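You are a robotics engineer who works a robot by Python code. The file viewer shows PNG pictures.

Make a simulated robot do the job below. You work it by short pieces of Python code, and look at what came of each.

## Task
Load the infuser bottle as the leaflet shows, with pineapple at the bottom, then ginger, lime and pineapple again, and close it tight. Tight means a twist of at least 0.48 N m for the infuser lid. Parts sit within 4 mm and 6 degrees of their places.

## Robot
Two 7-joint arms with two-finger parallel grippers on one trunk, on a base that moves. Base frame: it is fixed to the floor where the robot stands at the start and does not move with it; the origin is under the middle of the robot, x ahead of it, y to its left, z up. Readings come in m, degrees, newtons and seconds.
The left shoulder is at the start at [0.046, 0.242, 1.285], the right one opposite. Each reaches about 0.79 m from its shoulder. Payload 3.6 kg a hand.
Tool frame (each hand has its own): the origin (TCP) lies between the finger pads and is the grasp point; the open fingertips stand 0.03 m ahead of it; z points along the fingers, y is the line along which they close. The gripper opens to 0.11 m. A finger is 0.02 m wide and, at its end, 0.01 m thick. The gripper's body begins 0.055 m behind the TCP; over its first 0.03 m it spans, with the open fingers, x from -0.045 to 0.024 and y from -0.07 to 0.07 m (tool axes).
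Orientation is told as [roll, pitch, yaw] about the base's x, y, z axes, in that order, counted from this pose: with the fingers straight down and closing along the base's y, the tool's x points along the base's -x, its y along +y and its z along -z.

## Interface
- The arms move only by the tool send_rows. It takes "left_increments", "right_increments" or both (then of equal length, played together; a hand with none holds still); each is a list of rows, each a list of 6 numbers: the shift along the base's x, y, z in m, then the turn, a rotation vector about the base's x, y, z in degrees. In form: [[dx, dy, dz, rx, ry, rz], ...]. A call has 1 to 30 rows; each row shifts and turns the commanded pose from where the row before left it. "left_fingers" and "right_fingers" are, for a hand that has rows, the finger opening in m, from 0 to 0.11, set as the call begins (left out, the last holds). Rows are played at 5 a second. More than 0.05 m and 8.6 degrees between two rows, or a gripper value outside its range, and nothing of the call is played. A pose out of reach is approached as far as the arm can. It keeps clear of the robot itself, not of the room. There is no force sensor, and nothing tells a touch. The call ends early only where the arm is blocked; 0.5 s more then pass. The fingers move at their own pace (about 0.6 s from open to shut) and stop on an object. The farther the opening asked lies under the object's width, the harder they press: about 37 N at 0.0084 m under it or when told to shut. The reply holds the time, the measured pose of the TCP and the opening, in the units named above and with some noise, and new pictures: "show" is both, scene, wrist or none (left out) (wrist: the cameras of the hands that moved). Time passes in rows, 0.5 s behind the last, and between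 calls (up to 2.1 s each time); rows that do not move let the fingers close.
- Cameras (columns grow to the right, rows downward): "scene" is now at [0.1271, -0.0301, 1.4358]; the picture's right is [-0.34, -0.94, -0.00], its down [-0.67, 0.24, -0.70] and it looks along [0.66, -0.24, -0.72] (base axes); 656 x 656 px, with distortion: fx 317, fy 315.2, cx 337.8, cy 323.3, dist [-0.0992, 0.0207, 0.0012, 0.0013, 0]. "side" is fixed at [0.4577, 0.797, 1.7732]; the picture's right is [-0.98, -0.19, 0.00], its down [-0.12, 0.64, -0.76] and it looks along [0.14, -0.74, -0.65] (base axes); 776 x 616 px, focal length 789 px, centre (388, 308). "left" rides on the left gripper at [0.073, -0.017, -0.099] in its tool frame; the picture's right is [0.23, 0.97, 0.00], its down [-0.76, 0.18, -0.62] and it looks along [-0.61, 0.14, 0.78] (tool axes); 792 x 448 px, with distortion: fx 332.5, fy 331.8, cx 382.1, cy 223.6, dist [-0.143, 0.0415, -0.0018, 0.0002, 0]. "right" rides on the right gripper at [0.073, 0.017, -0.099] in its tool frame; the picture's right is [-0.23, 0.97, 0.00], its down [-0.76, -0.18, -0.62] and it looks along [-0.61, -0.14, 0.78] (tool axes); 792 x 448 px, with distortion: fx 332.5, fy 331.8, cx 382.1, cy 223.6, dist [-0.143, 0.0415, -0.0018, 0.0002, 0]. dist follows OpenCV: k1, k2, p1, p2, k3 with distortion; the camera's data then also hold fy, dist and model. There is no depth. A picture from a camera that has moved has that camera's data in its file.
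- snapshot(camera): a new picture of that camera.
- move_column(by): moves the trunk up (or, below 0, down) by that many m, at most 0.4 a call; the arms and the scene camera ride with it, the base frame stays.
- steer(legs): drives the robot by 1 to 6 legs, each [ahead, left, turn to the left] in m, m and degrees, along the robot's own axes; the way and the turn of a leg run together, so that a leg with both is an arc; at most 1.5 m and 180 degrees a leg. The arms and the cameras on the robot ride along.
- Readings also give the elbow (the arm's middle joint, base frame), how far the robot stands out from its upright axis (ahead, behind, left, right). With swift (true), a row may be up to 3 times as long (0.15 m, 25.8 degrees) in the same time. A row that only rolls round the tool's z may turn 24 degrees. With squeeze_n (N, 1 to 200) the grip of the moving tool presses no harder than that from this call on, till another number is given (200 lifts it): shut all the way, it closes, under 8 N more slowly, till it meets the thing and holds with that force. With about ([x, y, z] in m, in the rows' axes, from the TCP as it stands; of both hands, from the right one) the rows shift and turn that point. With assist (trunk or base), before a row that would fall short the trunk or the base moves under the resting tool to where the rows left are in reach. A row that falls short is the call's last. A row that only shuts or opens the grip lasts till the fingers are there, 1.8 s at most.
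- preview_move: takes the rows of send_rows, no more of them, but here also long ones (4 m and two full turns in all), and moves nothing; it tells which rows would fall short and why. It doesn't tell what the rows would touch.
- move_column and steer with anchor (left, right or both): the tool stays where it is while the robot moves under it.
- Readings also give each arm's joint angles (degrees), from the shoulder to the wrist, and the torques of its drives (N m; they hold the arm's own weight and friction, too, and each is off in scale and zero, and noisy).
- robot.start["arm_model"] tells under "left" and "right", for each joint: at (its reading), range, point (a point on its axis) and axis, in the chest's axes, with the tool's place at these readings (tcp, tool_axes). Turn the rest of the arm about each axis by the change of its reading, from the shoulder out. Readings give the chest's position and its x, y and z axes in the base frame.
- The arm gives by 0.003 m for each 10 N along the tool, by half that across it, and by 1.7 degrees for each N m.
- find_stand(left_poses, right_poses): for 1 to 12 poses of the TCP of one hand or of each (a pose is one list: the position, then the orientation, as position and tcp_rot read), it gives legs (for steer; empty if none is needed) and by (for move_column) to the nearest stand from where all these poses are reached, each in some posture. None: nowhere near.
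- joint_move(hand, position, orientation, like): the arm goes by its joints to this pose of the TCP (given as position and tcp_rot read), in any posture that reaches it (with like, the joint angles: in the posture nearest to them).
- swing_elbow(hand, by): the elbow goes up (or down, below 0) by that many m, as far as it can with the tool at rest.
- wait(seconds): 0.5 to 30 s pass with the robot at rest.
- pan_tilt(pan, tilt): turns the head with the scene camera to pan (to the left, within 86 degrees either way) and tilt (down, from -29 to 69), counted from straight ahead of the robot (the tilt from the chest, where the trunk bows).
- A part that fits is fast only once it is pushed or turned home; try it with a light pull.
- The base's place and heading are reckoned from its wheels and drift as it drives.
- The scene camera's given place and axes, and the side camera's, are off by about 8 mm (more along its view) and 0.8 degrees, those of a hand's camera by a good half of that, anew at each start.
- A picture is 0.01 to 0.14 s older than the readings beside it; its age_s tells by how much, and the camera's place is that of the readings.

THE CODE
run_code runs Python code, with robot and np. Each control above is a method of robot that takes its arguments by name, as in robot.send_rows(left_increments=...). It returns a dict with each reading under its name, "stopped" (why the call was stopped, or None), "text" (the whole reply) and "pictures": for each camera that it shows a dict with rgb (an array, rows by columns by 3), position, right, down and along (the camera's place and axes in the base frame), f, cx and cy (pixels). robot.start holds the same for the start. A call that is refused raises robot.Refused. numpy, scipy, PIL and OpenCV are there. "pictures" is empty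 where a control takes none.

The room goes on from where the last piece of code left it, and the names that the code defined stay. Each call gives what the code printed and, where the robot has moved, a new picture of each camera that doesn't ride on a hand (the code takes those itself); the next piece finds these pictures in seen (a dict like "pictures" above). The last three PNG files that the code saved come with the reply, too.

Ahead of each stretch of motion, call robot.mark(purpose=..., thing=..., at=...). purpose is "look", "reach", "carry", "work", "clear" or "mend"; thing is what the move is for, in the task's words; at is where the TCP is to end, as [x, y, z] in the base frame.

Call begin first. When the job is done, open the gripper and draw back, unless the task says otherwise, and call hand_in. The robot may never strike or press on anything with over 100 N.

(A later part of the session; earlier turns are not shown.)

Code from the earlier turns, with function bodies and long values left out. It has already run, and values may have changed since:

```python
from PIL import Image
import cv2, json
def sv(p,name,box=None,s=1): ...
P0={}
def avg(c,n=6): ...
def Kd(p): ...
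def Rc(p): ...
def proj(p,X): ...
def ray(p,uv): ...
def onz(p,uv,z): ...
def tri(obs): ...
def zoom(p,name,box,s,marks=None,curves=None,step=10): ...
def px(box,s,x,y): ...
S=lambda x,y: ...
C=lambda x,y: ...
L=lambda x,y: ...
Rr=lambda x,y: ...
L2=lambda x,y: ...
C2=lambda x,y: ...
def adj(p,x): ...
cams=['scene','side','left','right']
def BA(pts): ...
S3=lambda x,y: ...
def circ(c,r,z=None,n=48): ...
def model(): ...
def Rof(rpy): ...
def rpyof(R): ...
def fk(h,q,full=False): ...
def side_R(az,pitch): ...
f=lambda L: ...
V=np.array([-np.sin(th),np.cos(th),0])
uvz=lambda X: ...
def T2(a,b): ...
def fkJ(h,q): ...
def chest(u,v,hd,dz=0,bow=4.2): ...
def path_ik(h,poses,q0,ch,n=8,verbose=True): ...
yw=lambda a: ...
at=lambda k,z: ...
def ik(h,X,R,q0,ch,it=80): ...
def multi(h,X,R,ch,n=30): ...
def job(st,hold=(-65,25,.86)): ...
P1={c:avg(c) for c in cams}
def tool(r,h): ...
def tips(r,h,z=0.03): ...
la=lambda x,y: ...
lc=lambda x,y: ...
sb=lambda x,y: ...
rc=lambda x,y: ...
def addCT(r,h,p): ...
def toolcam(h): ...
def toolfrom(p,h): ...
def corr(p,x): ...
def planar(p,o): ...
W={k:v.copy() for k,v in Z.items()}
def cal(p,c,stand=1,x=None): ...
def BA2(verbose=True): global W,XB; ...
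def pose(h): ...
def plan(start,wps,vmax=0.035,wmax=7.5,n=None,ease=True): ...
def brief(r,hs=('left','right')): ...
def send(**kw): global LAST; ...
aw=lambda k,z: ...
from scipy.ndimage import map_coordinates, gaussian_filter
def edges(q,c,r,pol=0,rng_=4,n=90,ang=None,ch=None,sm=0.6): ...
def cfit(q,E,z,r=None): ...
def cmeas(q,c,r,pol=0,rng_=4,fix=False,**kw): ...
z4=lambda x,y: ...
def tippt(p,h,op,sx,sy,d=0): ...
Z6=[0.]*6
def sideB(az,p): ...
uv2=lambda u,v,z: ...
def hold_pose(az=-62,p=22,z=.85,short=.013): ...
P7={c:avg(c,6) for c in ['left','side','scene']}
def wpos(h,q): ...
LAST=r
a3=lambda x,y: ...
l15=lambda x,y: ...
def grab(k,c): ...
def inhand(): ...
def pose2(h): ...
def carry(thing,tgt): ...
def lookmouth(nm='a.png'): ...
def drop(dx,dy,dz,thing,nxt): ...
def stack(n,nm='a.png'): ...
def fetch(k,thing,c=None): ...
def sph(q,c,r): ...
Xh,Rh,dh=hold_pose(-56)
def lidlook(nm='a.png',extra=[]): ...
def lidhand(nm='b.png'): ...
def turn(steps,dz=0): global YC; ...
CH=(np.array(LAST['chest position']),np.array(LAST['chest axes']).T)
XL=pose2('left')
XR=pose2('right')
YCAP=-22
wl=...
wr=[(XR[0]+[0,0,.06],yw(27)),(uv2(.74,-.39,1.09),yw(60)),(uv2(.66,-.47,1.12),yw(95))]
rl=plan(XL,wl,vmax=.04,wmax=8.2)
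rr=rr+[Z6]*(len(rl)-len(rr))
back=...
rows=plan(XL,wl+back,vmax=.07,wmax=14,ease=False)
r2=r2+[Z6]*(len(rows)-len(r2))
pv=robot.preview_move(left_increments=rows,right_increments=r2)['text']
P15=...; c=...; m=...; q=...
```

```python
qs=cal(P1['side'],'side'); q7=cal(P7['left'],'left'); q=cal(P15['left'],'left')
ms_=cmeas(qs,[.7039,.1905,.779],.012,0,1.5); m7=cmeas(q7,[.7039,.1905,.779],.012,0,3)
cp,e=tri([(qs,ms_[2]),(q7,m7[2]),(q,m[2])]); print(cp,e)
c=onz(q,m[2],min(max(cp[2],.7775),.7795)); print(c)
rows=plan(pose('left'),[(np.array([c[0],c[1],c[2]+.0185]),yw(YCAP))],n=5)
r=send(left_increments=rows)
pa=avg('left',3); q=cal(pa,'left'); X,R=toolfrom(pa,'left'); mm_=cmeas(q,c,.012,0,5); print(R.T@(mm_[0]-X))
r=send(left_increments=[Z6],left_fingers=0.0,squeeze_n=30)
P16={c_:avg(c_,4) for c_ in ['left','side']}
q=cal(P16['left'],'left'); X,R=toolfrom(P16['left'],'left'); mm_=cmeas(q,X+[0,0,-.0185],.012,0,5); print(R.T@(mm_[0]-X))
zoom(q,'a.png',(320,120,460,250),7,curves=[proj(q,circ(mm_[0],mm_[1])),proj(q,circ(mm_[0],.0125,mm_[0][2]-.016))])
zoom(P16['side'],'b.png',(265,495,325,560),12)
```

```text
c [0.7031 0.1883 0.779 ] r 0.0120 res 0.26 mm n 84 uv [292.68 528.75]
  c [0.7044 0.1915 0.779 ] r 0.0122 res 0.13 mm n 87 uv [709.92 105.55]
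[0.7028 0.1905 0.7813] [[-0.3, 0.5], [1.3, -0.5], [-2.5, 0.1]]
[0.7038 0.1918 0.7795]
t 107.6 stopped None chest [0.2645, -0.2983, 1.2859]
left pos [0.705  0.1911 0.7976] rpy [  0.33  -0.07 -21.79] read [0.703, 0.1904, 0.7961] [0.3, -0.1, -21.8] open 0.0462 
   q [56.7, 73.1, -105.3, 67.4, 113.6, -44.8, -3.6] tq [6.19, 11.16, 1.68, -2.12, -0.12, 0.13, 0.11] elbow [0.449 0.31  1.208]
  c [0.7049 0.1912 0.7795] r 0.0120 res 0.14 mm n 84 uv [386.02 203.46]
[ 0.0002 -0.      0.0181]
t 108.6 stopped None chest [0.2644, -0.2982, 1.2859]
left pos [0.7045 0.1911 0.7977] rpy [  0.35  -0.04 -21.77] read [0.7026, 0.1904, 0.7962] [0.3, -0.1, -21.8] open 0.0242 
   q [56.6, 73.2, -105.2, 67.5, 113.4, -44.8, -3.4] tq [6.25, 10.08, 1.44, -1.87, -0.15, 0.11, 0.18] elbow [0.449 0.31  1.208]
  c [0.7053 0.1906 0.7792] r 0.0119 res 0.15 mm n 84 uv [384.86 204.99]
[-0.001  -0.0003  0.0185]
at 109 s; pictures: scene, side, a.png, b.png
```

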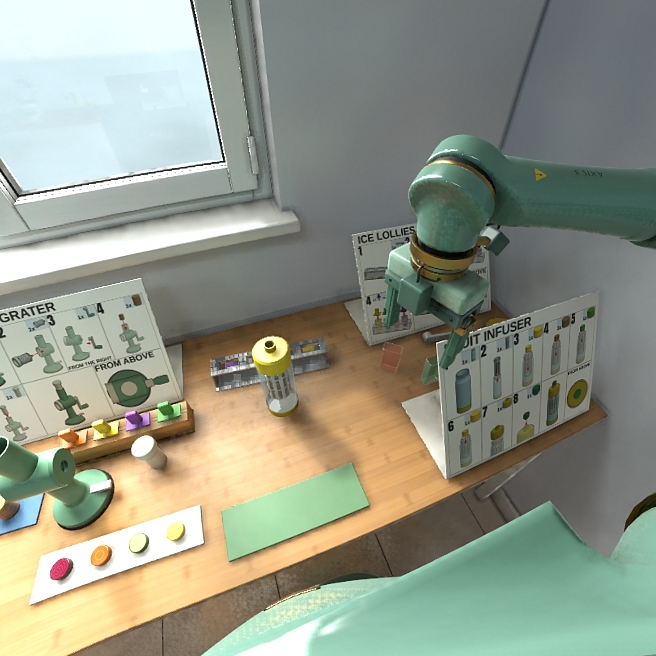

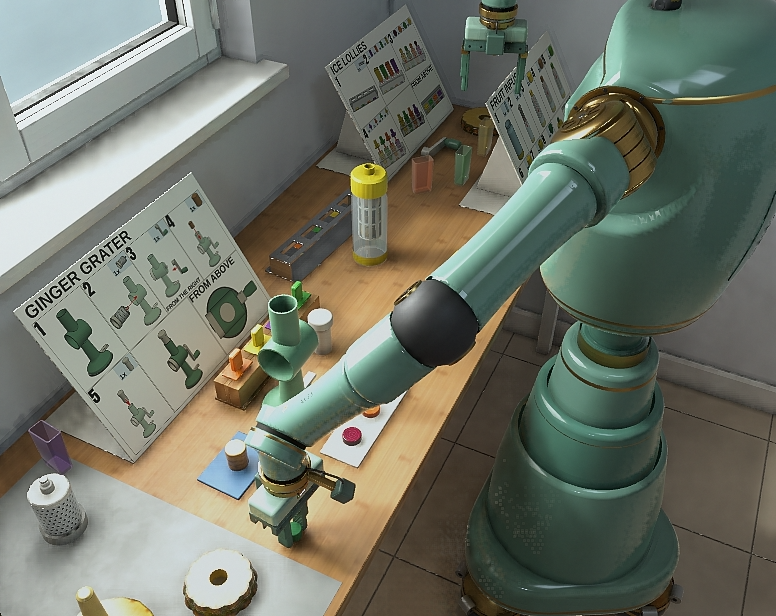

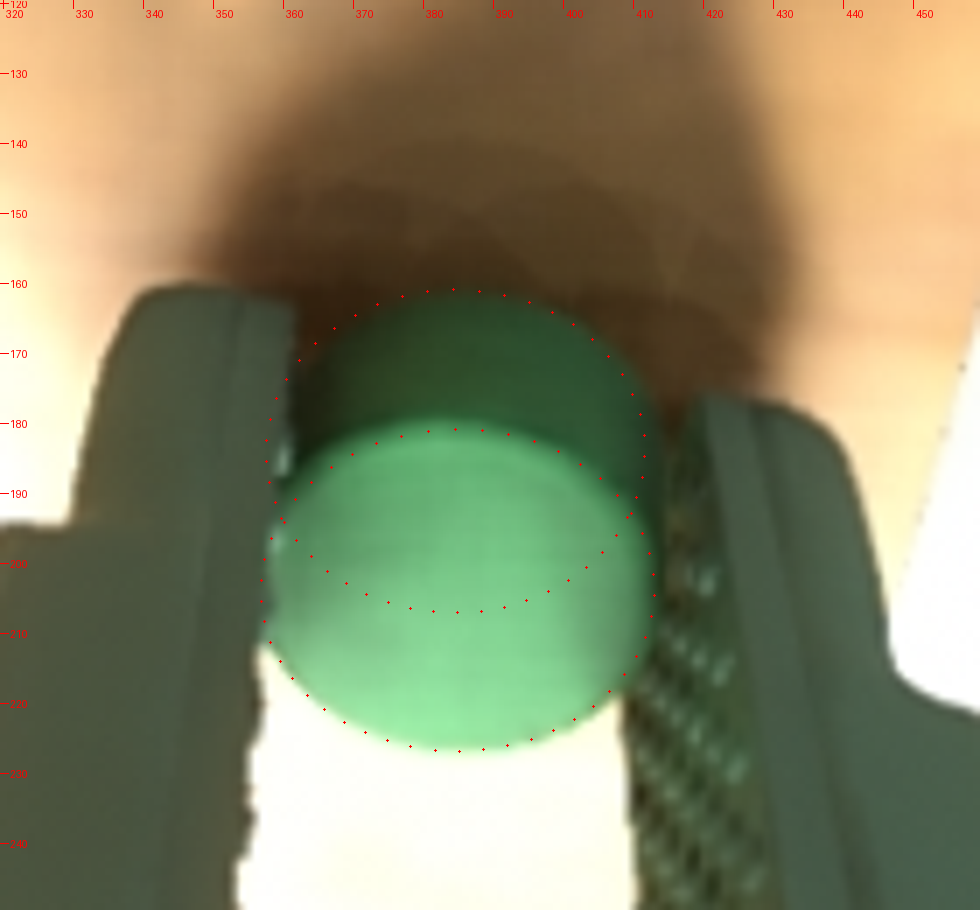

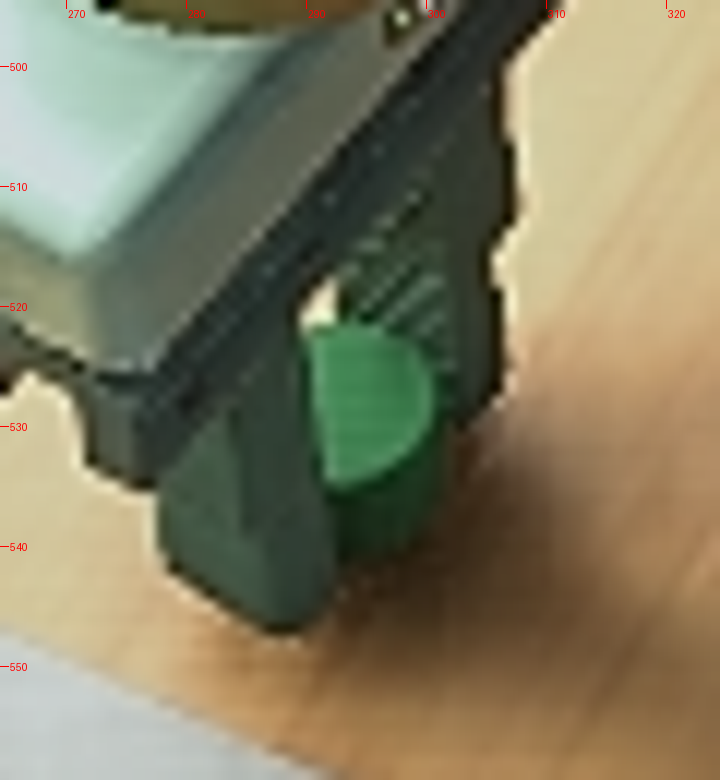

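```python
W['sp']=np.array([.7277,-.4880,.979])
X,R=pose2('left')
wl=[(X+[0,0,.05],None),(uv2(.615,.25,.95),yw(-25)),(uv2(.63,.08,1.02),yw(-28)),(uv2(.735,-.13,1.05),yw(-31)),(aw('sp',1.027),yw(-32))]
rl=plan((X,R),wl,vmax=.043); pv=robot.preview_move(left_increments=rl+[[0,0,-.035,0,0,0]])['text']; print(len(rl),pv)
if pv.startswith('every'):
    robot.mark(purpose='carry',thing='spout cap',at=[float(v) for v in aw('sp',.999)])
    r=send(left_increments=rl)
    P17={c:avg(c,6) for c in ['left','side','scene']}
    q=cal(P17['left'],'left'); X,R=toolfrom(P17['left'],'left'); sp=W['sp']
    mc_=cmeas(q,X+[0,0,-.018],.012,0,4); print('cap',R.T@(mc_[0]-X),mc_[0]-X)
    ml=cmeas(q,[sp[0],sp[1],.9605],.0358,0,4,ang=(70,230)); print('lid',ml[0]-X)
    zoom(q,'a.png',(300,60,470,240),6,curves=[proj(q,c) for c in [circ(mc_[0],.012),circ(mc_[0],.0125,mc_[0][2]-.016),circ(sp,.011),circ(sp,.011,.9645),circ(sp,.0358,.9605),circ(sp,.0358,.9295)]])
    X2,_=pose2('left'); ims=[]; cs=[circ(sp,.011,n=24),circ(X2,.0125,X2[2]-.034,n=24),circ(X2,.012,X2[2]-.018,n=24)]
    for c,box,s in [('side',(345,135,392,190),15),('scene',(246,312,292,367),15)]:
        q=cal(P17[c],c); zoom(q,'b.png',box,s,curves=[proj(q,k) for k in cs]); ims.append(np.array(Image.open('b.png')))
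    Image.fromarray(np.hstack(ims)).save('b.png')
```

```text
21 every row is in reach
t 113.4 stopped None chest [0.2646, -0.2984, 1.2855]
left pos [ 0.7287 -0.488   1.0278] rpy [ -0.24   0.2  -31.96] read [0.7287, -0.4867, 1.0271] [-0.1, 0.2, -31.9] open 0.0239 
   q [85.7, -6.5, -88.9, 51.2, 115.1, -104.4, 75.1] tq [15.9, 0.44, 3.04, 0.29, -0.08, 0.14, 0.11] elbow [ 0.659 -0.05   1.24 ]
  c [ 0.7291 -0.4881  1.0098] r 0.0123 res 0.12 mm n 72 uv [386.12 204.86]
cap [-0.0005  0.0002  0.018 ] [ 0.0004 -0.0002 -0.018 ]
  c [ 0.7272 -0.4889  0.9605] r 0.0360 res 0.05 mm n 89 uv [383.39 150.46]
lid [-0.0015 -0.001  -0.0673]
at 113 s; pictures: scene, side, a.png, b.png
```

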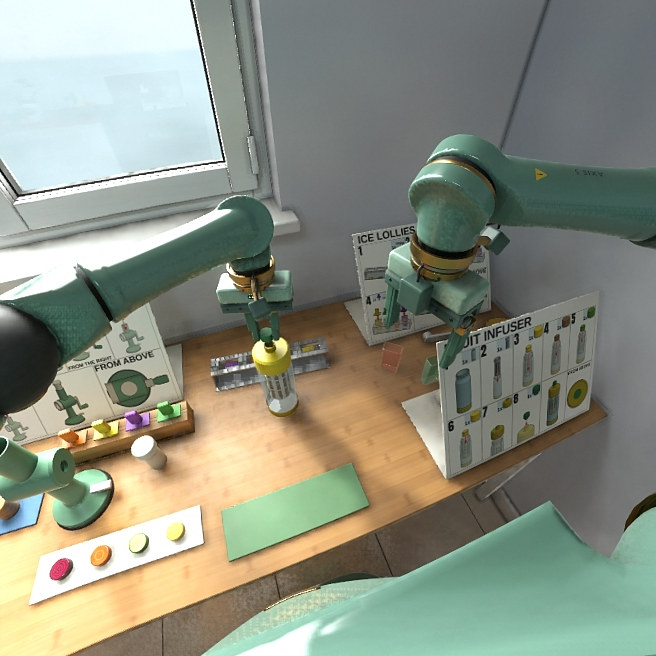

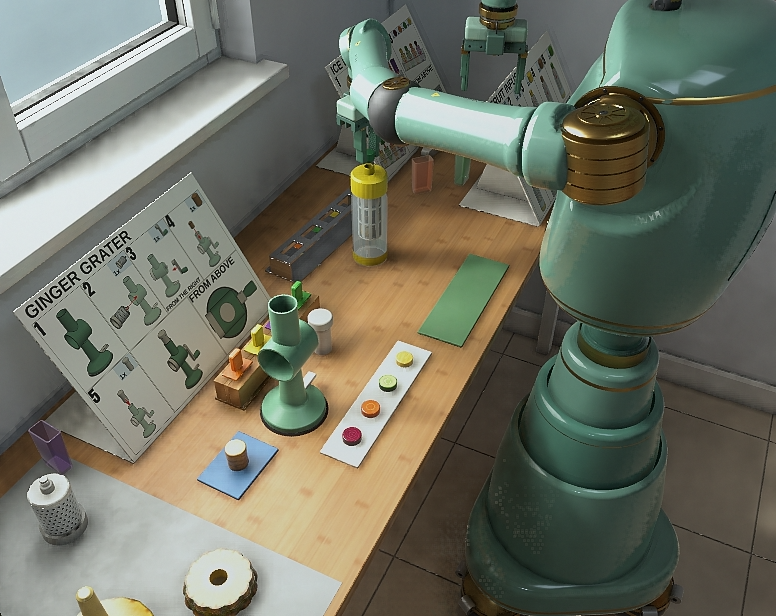

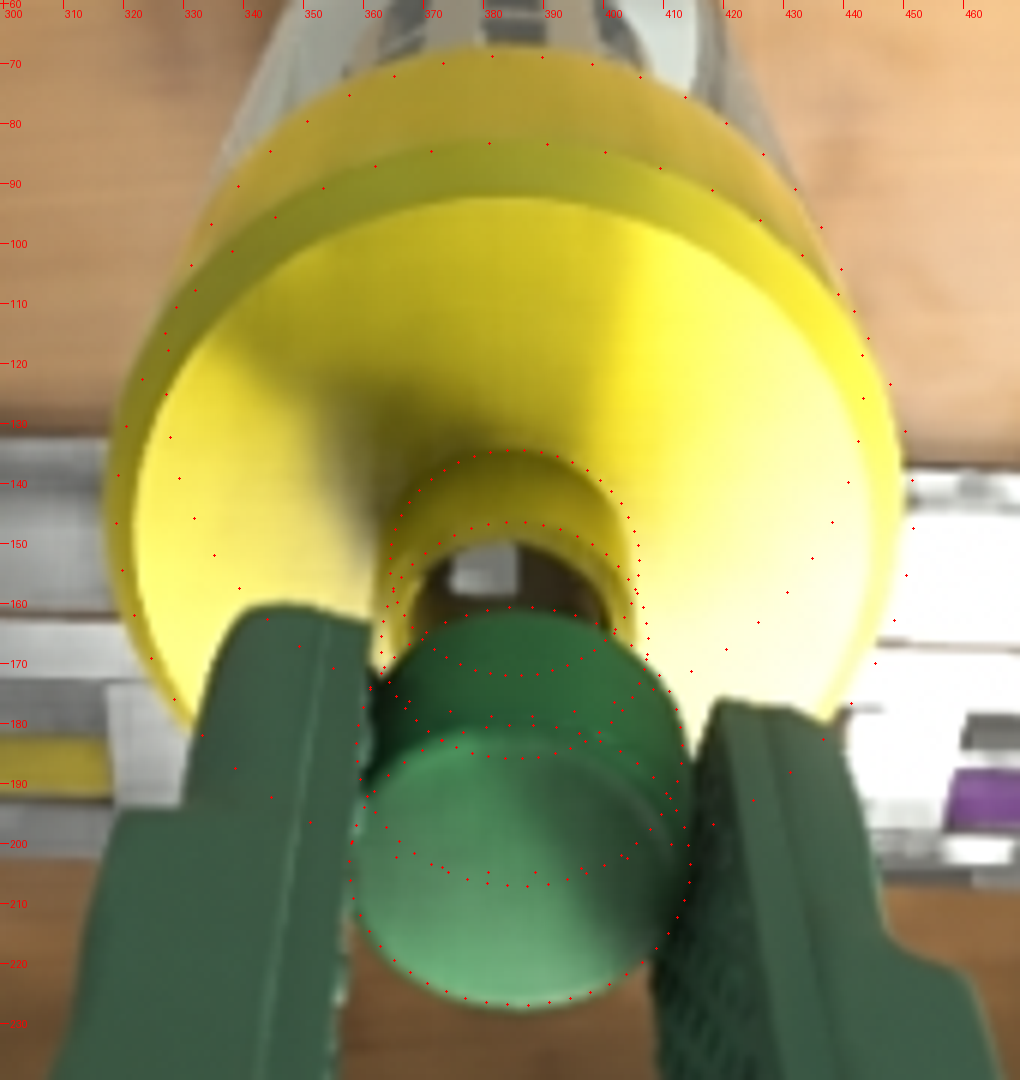

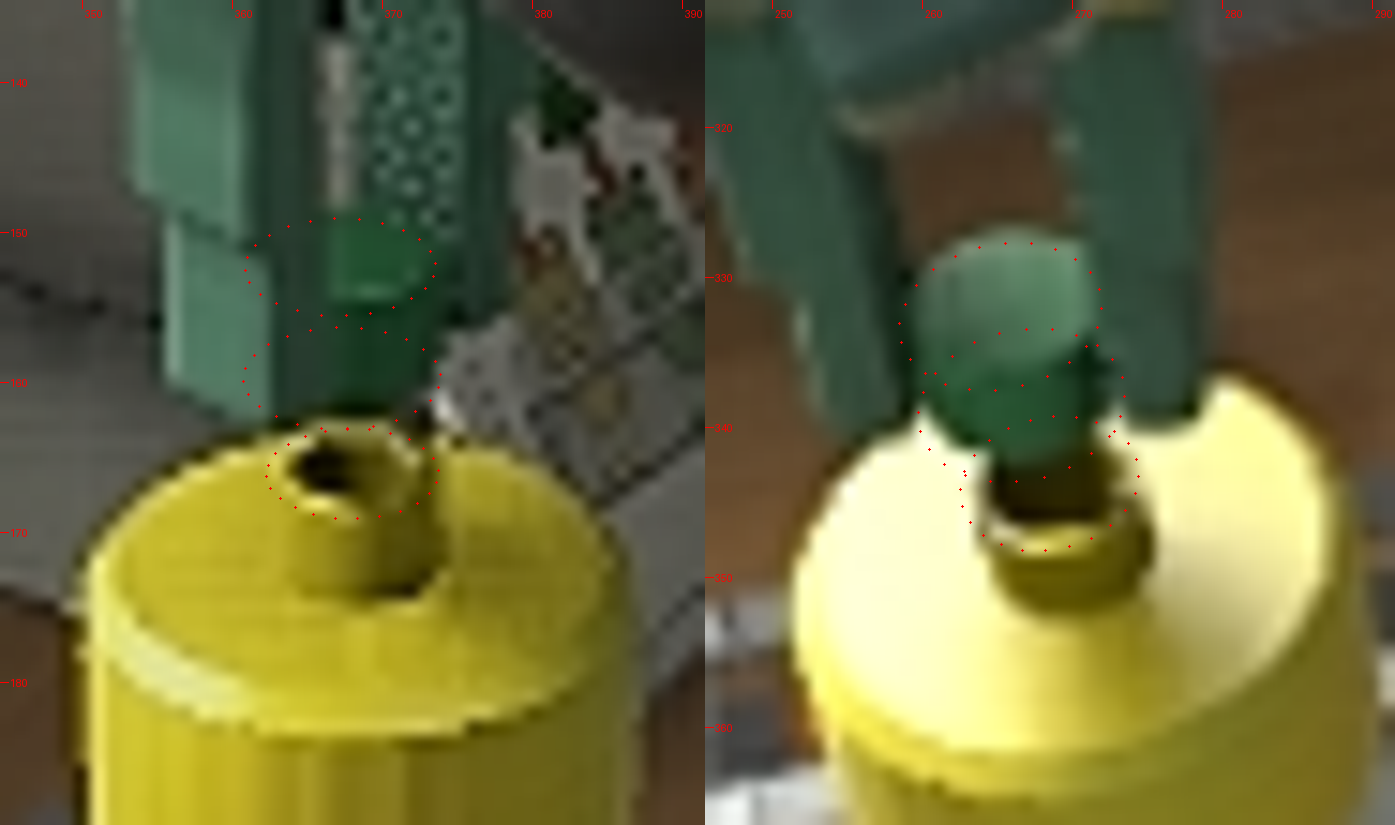

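```python
r=send(left_increments=[[-.0012,-.0008,-.005,0.1,-0.15,0],[-.0002,-.0002,-.006,0,0,0],[0,0,-.005,0,0,0],[0,0,-.004,0,0,0]])
def caplook():
    P_={c:avg(c,6) for c in ['left','side','scene']}
    q=cal(P_['left'],'left'); X,R=toolfrom(P_['left'],'left'); sp=W['sp']
    mc_=cmeas(q,X+[0,0,-.0175],.012,0,4); print('cap',R.T@(mc_[0]-X),mc_[0]-X)
    ml=cmeas(q,[sp[0],sp[1],.9605],.0358,0,4,ang=(70,230)); print('lid',ml[0]-X)
    zoom(q,'a.png',(295,70,475,260),6,curves=[proj(q,c) for c in [circ(mc_[0],.012),circ(ml[0],.0125,.9645),circ(ml[0],.0358,.9605)]])
    ims=[]; cs=[circ(sp,.0125,.9645,n=24),circ(sp,.012,.9805,n=24)]
    for c,box,s in [('side',(345,140,392,195),15),('scene',(246,317,292,372),15)]:
        q=cal(P_[c],c); zoom(q,'b.png',box,s,curves=[proj(q,k) for k in cs]); ims.append(np.array(Image.open('b.png')))
    Image.fromarray(np.hstack(ims)).save('b.png'); return P_
P18=caplook()
```

```text
t 114.7 stopped None chest [0.2641, -0.2983, 1.2856]
left pos [ 0.727  -0.489   1.0106] rpy [ -0.39  -0.23 -31.93] read [0.7286, -0.4883, 1.01] [-0.4, -0.2, -31.9] open 0.0232 
   q [83.7, -6.9, -89.3, 50.4, 112.5, -101.9, 73.7] tq [13.48, -0.35, 1.74, -0.14, -0.05, 0.06, 0.12] elbow [ 0.656 -0.048  1.23 ]
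  c [ 0.7276 -0.4899  0.9931] r 0.0117 res 0.21 mm n 80 uv [384.97 206.27]
cap [-0.001  -0.0002  0.0175] [ 0.0007 -0.0008 -0.0175]
  c [ 0.7268 -0.489   0.9605] r 0.0360 res 0.07 mm n 90 uv [386.36 166.68]
lid [-0.0002 -0.     -0.0501]
at 115 s; pictures: scene, side, a.png, b.png
```

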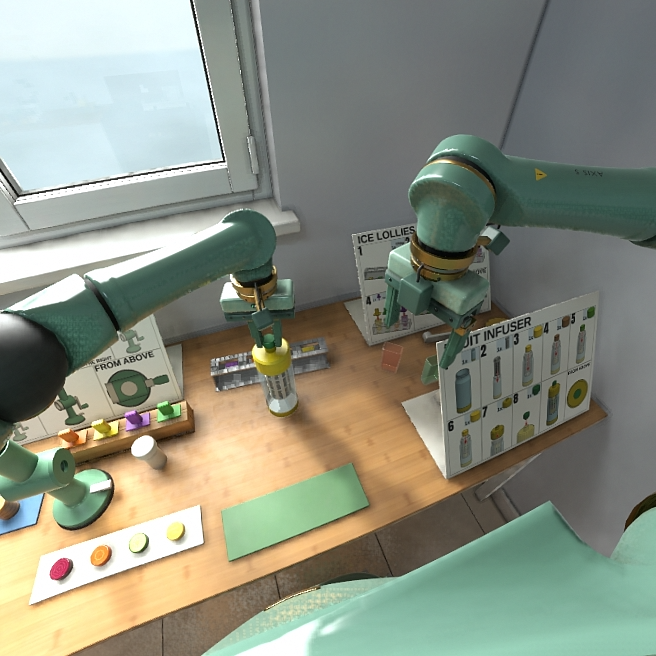

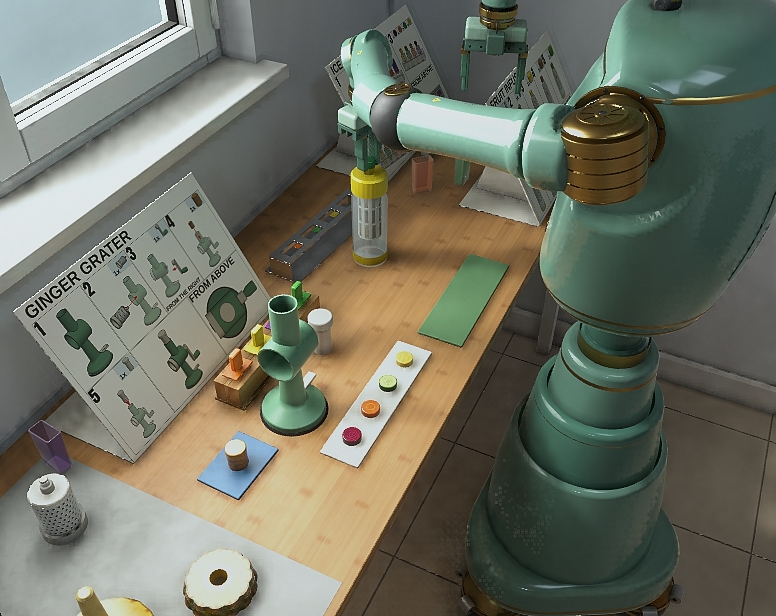

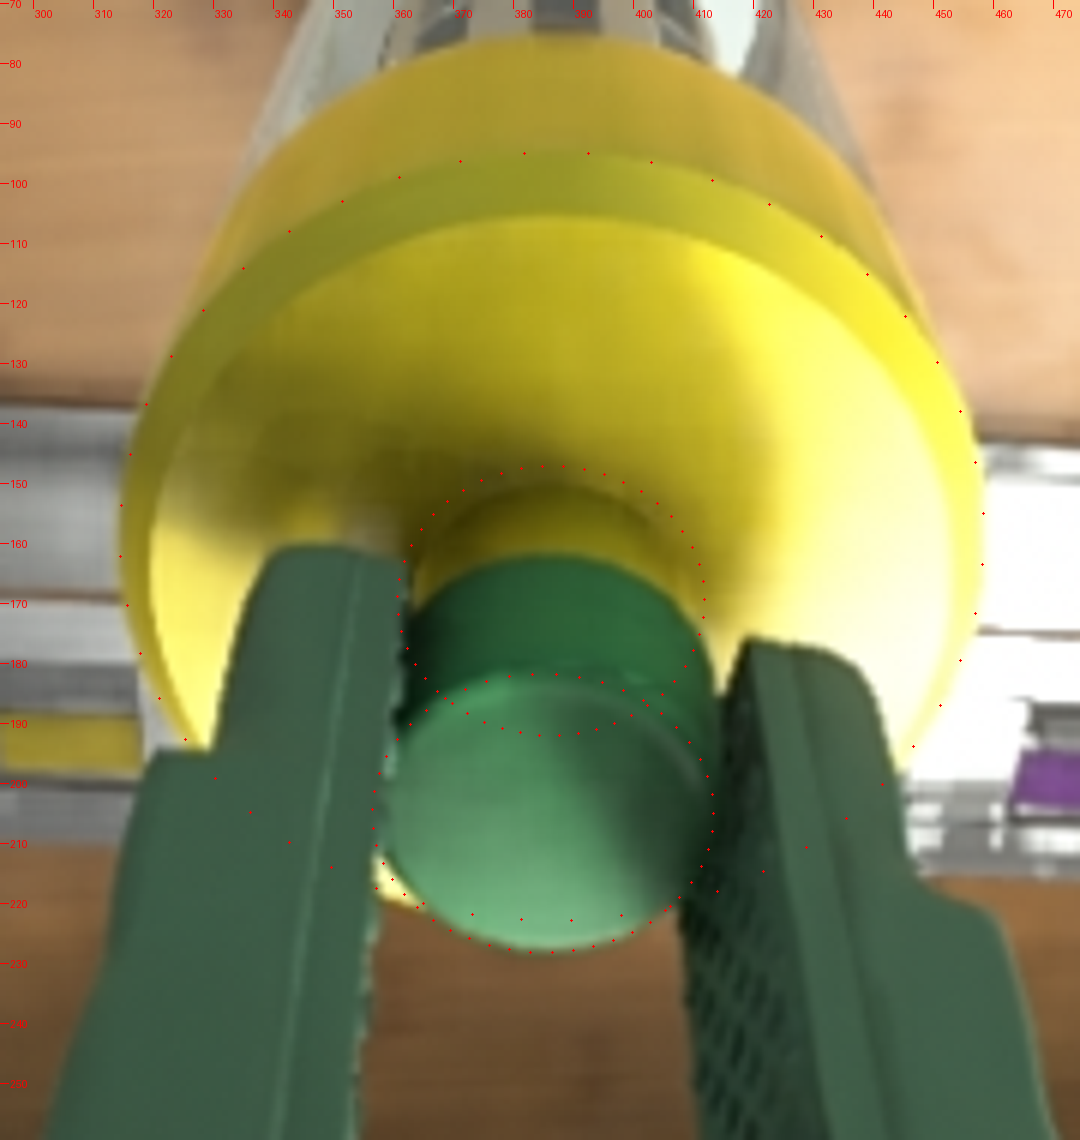

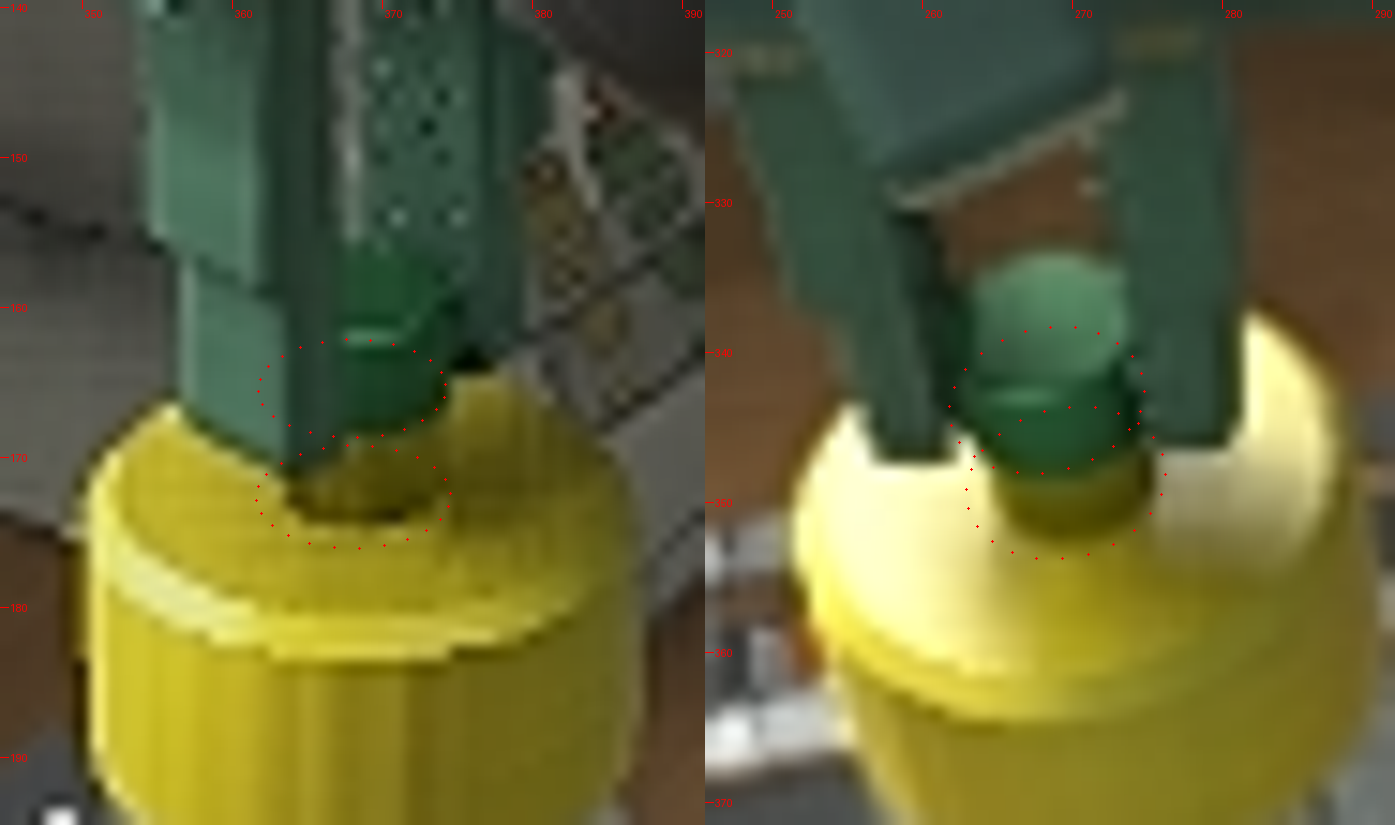

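```python
robot.mark(purpose='work',thing='spout cap',at=[float(v) for v in aw('sp',.999)])
r=send(left_increments=[[0,0,-.002,0,0,0],[0,0,-.002,0,0,0]])
P19=caplook()
```

```text
t 115.4 stopped None chest [0.2615, -0.2983, 1.2861]
left pos [ 0.727  -0.4888  1.0103] rpy [ -0.31  -0.32 -31.95] read [0.7287, -0.4881, 1.0098] [-0.4, -0.3, -31.9] open 0.0234 
   q [83.6, -7.1, -89.2, 50.0, 112.3, -101.9, 73.4] tq [9.14, -0.12, 0.01, -0.25, -0.08, 0.32, 0.13] elbow [ 0.655 -0.051  1.23 ]
  c [ 0.7279 -0.4897  0.9928] r 0.0117 res 0.14 mm n 81 uv [384.96 206.47]
cap [-0.0011 -0.0002  0.0175] [ 0.0009 -0.0009 -0.0175]
  c [ 0.7269 -0.4888  0.9605] r 0.0359 res 0.06 mm n 89 uv [386.16 166.69]
lid [-0.0002 -0.     -0.0498]
at 115 s; pictures: scene, side, a.png, b.png
```

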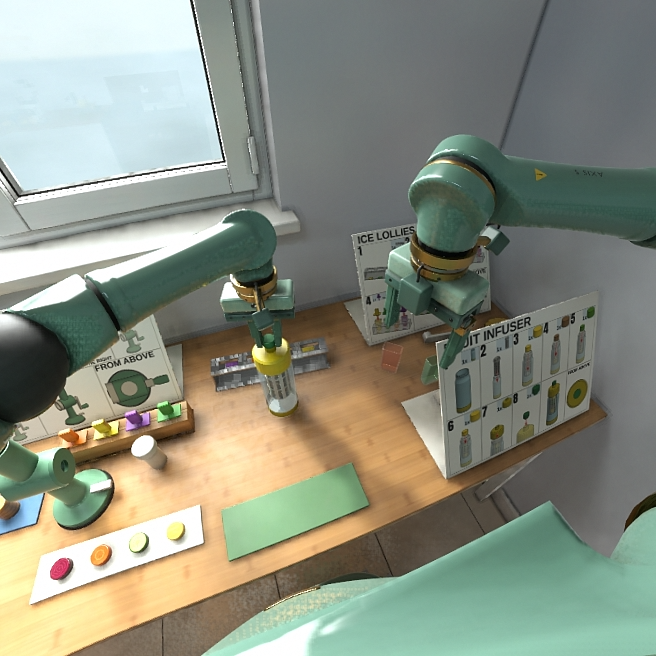

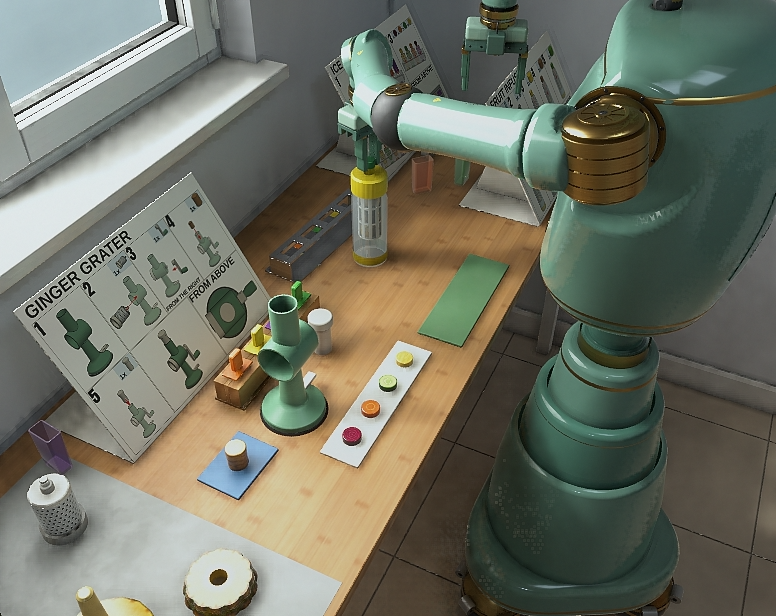

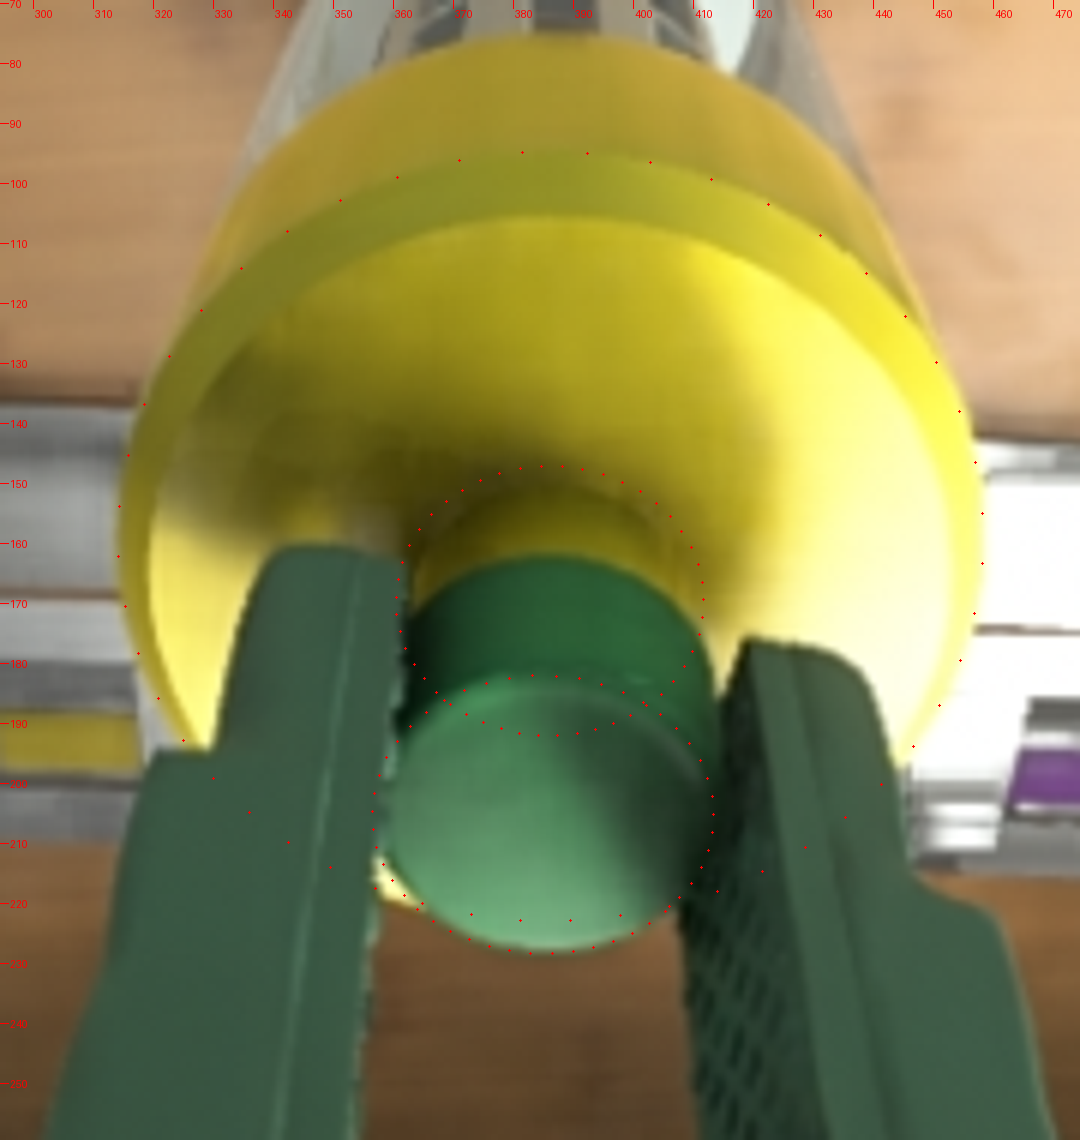

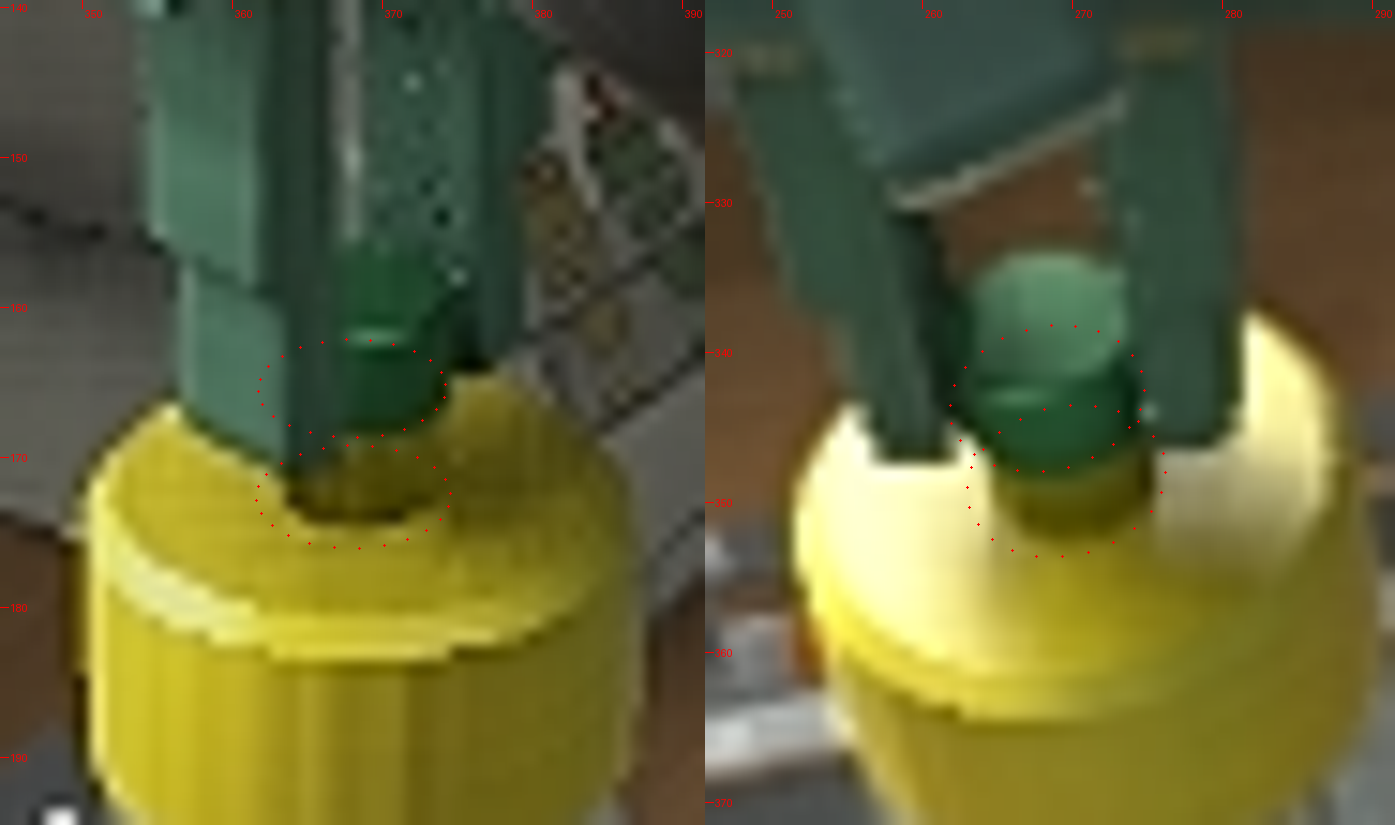

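```python
bl=W['leaf_bl']; tl=W['leaf_tl']; e1=-V; e2=(tl-bl); e2=e2-e1*(e2@e1); Hh=np.linalg.norm(e2); e2/=Hh
def rect(q,x0,x1,y0,y1,res):
    xs=np.arange(x0,x1,res); ys=np.arange(y1,y0,-res); G=bl+xs[None,:,None]*e1+ys[:,None,None]*e2
    uv=proj(q,G.reshape(-1,3)).reshape(len(ys),len(xs),2).astype(np.float32)
    return cv2.remap(q['rgb'],uv[...,0],uv[...,1],cv2.INTER_LANCZOS4)
ims=[rect(cal(P1['right'],'right'),.07,.41,0,.15,.00022),rect(cal(P0['right'],'right',0),.07,.41,0,.15,.00022)]
Image.fromarray(np.vstack(ims)).save('a.png')
Image.fromarray(rect(cal(avg('scene',12),'scene'),.07,.41,0,.15,.00022)).save('b.png')
zoom(P7['left'],'c.png',(665,65,745,135),10)
```

```text
at 115 s; pictures: a.png, b.png, c.png
```

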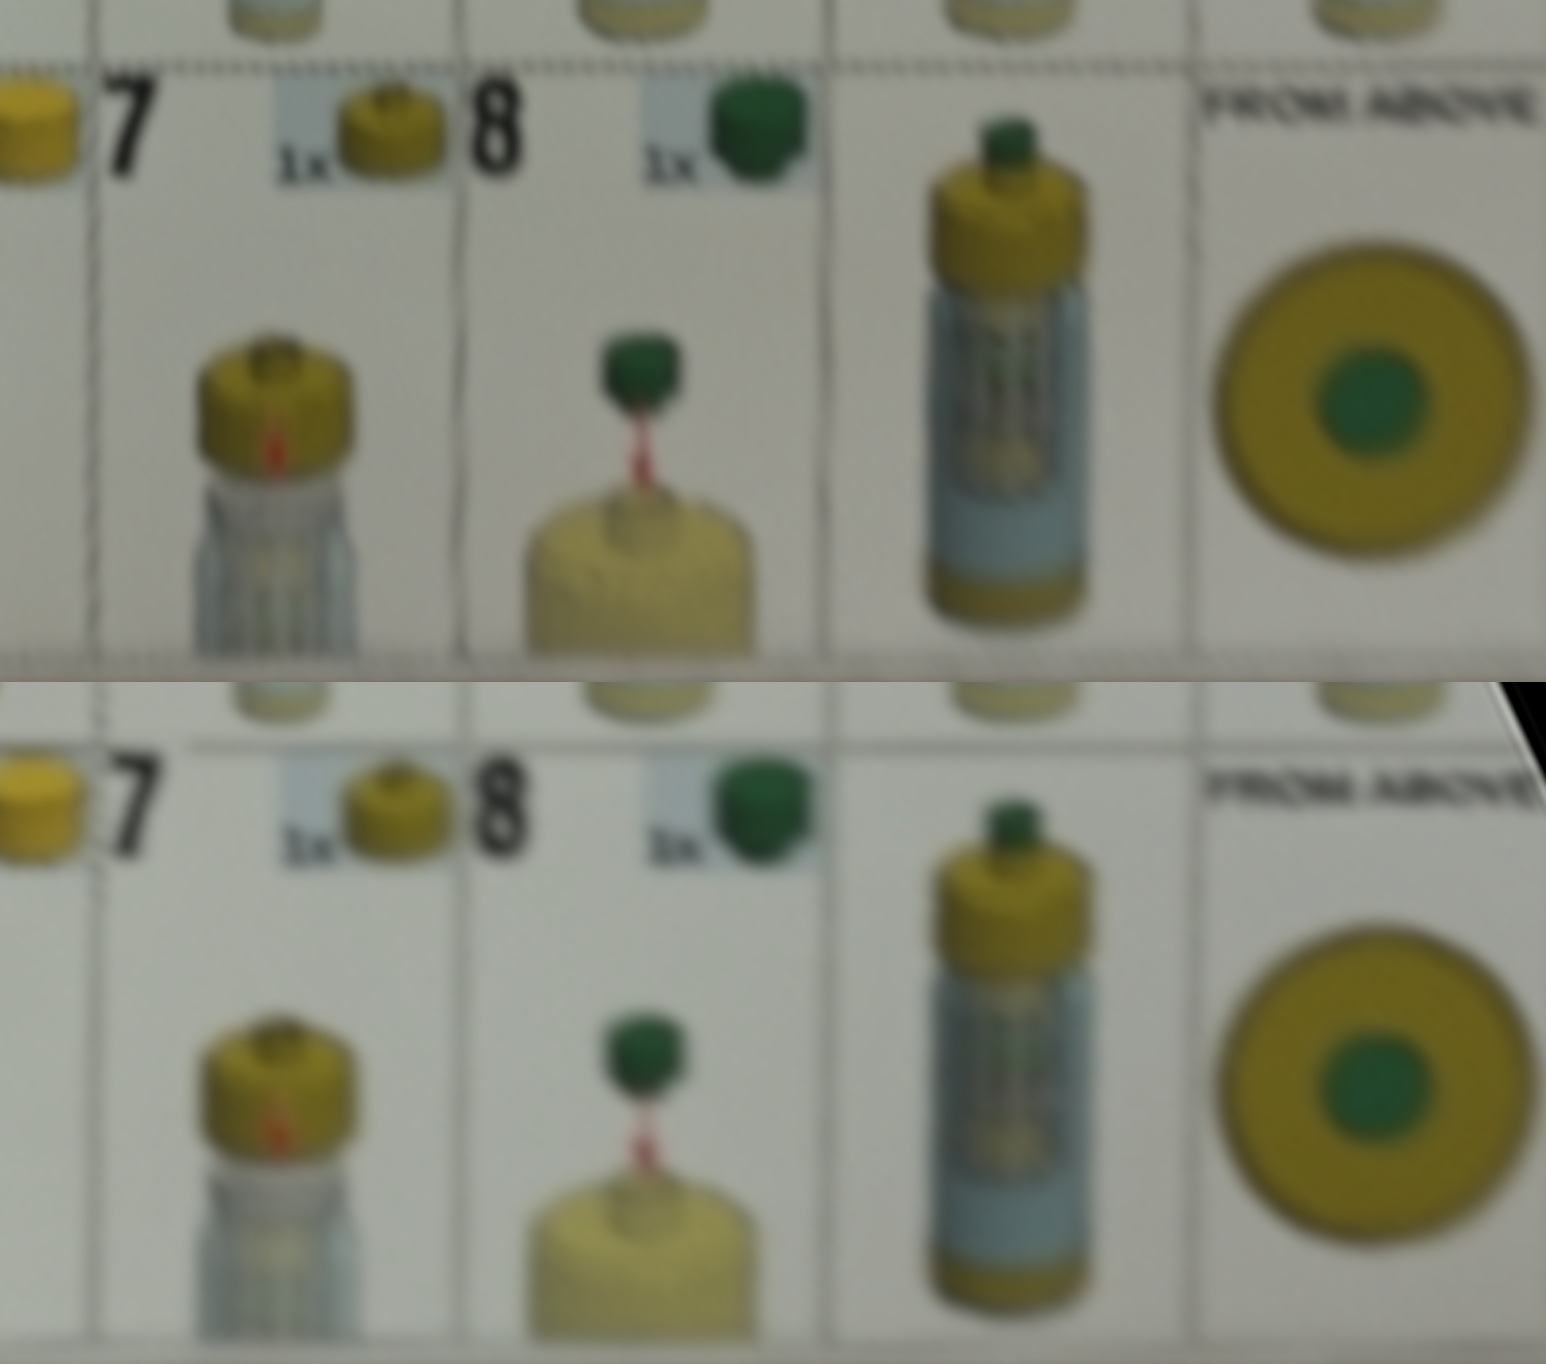

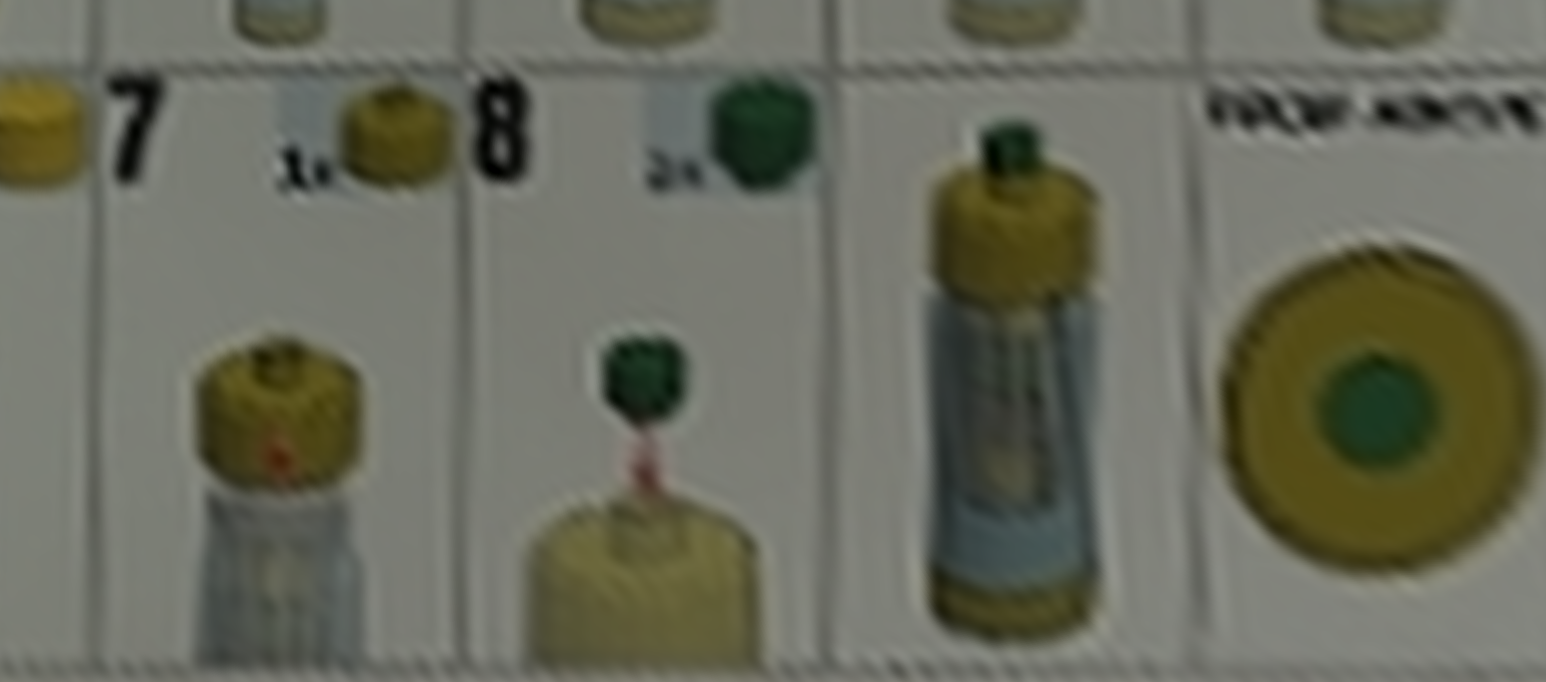

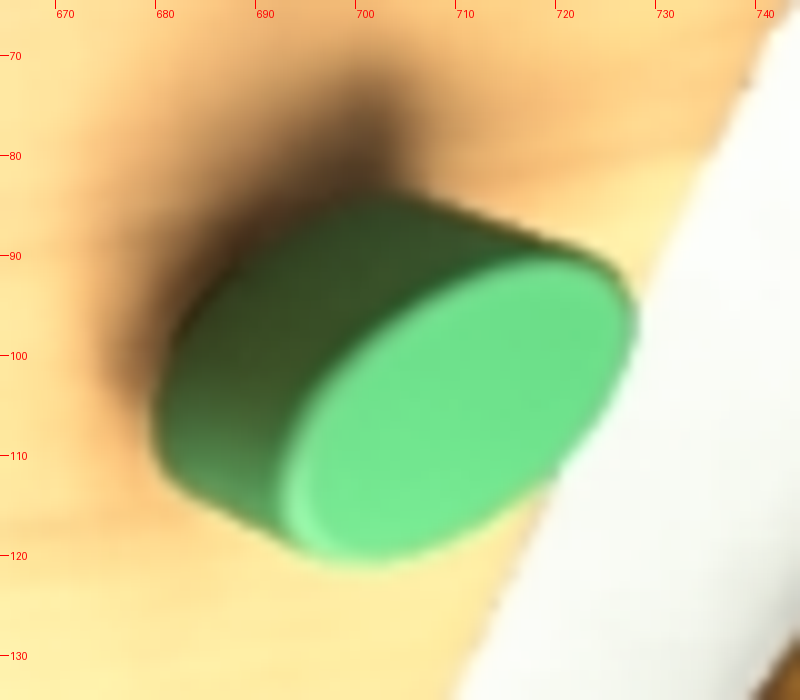

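```python
def rel(P_):
    q=cal(P_['left'],'left') if 'left' in P_ else cal(P_,'left'); g=q['rgb'].astype(float)
    col=g[:,383:389].mean(1); d=np.linalg.norm(np.gradient(gaussian_filter(col,(0.7,0)),axis=0),axis=1); out=[]
    for a,b in [(68,82),(99,112),(157,167),(222,234)]:
        i=a+d[a:b].argmax(); out.append(i+(d[i-1]-d[i+1])/(2*(d[i-1]-2*d[i]+d[i+1])))
    return np.round(out,2)
print('lid bottom, lid top edge, head bottom, head far edge',rel(P18),rel(P19))
r=send(left_increments=[[0,0,-.003,0,0,0],[0,0,-.003,0,0,0],Z6],squeeze_n=37)
P20=caplook(); print(rel(P20))
```

```text
lid bottom, lid top edge, head bottom, head far edge [ 75.24 105.5  161.95 227.8 ] [ 75.1  105.67 162.03 227.94]
t 116.0 stopped None chest [0.2605, -0.2976, 1.2868]
left pos [ 0.7276 -0.4895  1.0102] rpy [ -0.16  -0.4  -31.93] read [0.7287, -0.4883, 1.0096] [-0.3, -0.2, -32.0] open 0.0228 
   q [83.5, -7.4, -89.1, 49.2, 112.2, -101.9, 73.0] tq [4.5, 0.55, -2.41, -0.32, -0.02, 0.61, 0.19] elbow [ 0.658 -0.054  1.226]
  c [ 0.7287 -0.4903  0.9927] r 0.0117 res 0.16 mm n 80 uv [385.3  206.79]
cap [-0.0012 -0.      0.0175] [ 0.0011 -0.0008 -0.0175]
  c [ 0.7275 -0.4895  0.9605] r 0.0359 res 0.06 mm n 89 uv [386.13 166.86]
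lid [-0.0001  0.     -0.0497]
[ 75.15 105.68 162.27 228.14]
at 116 s; pictures: scene, side, a.png, b.png
```

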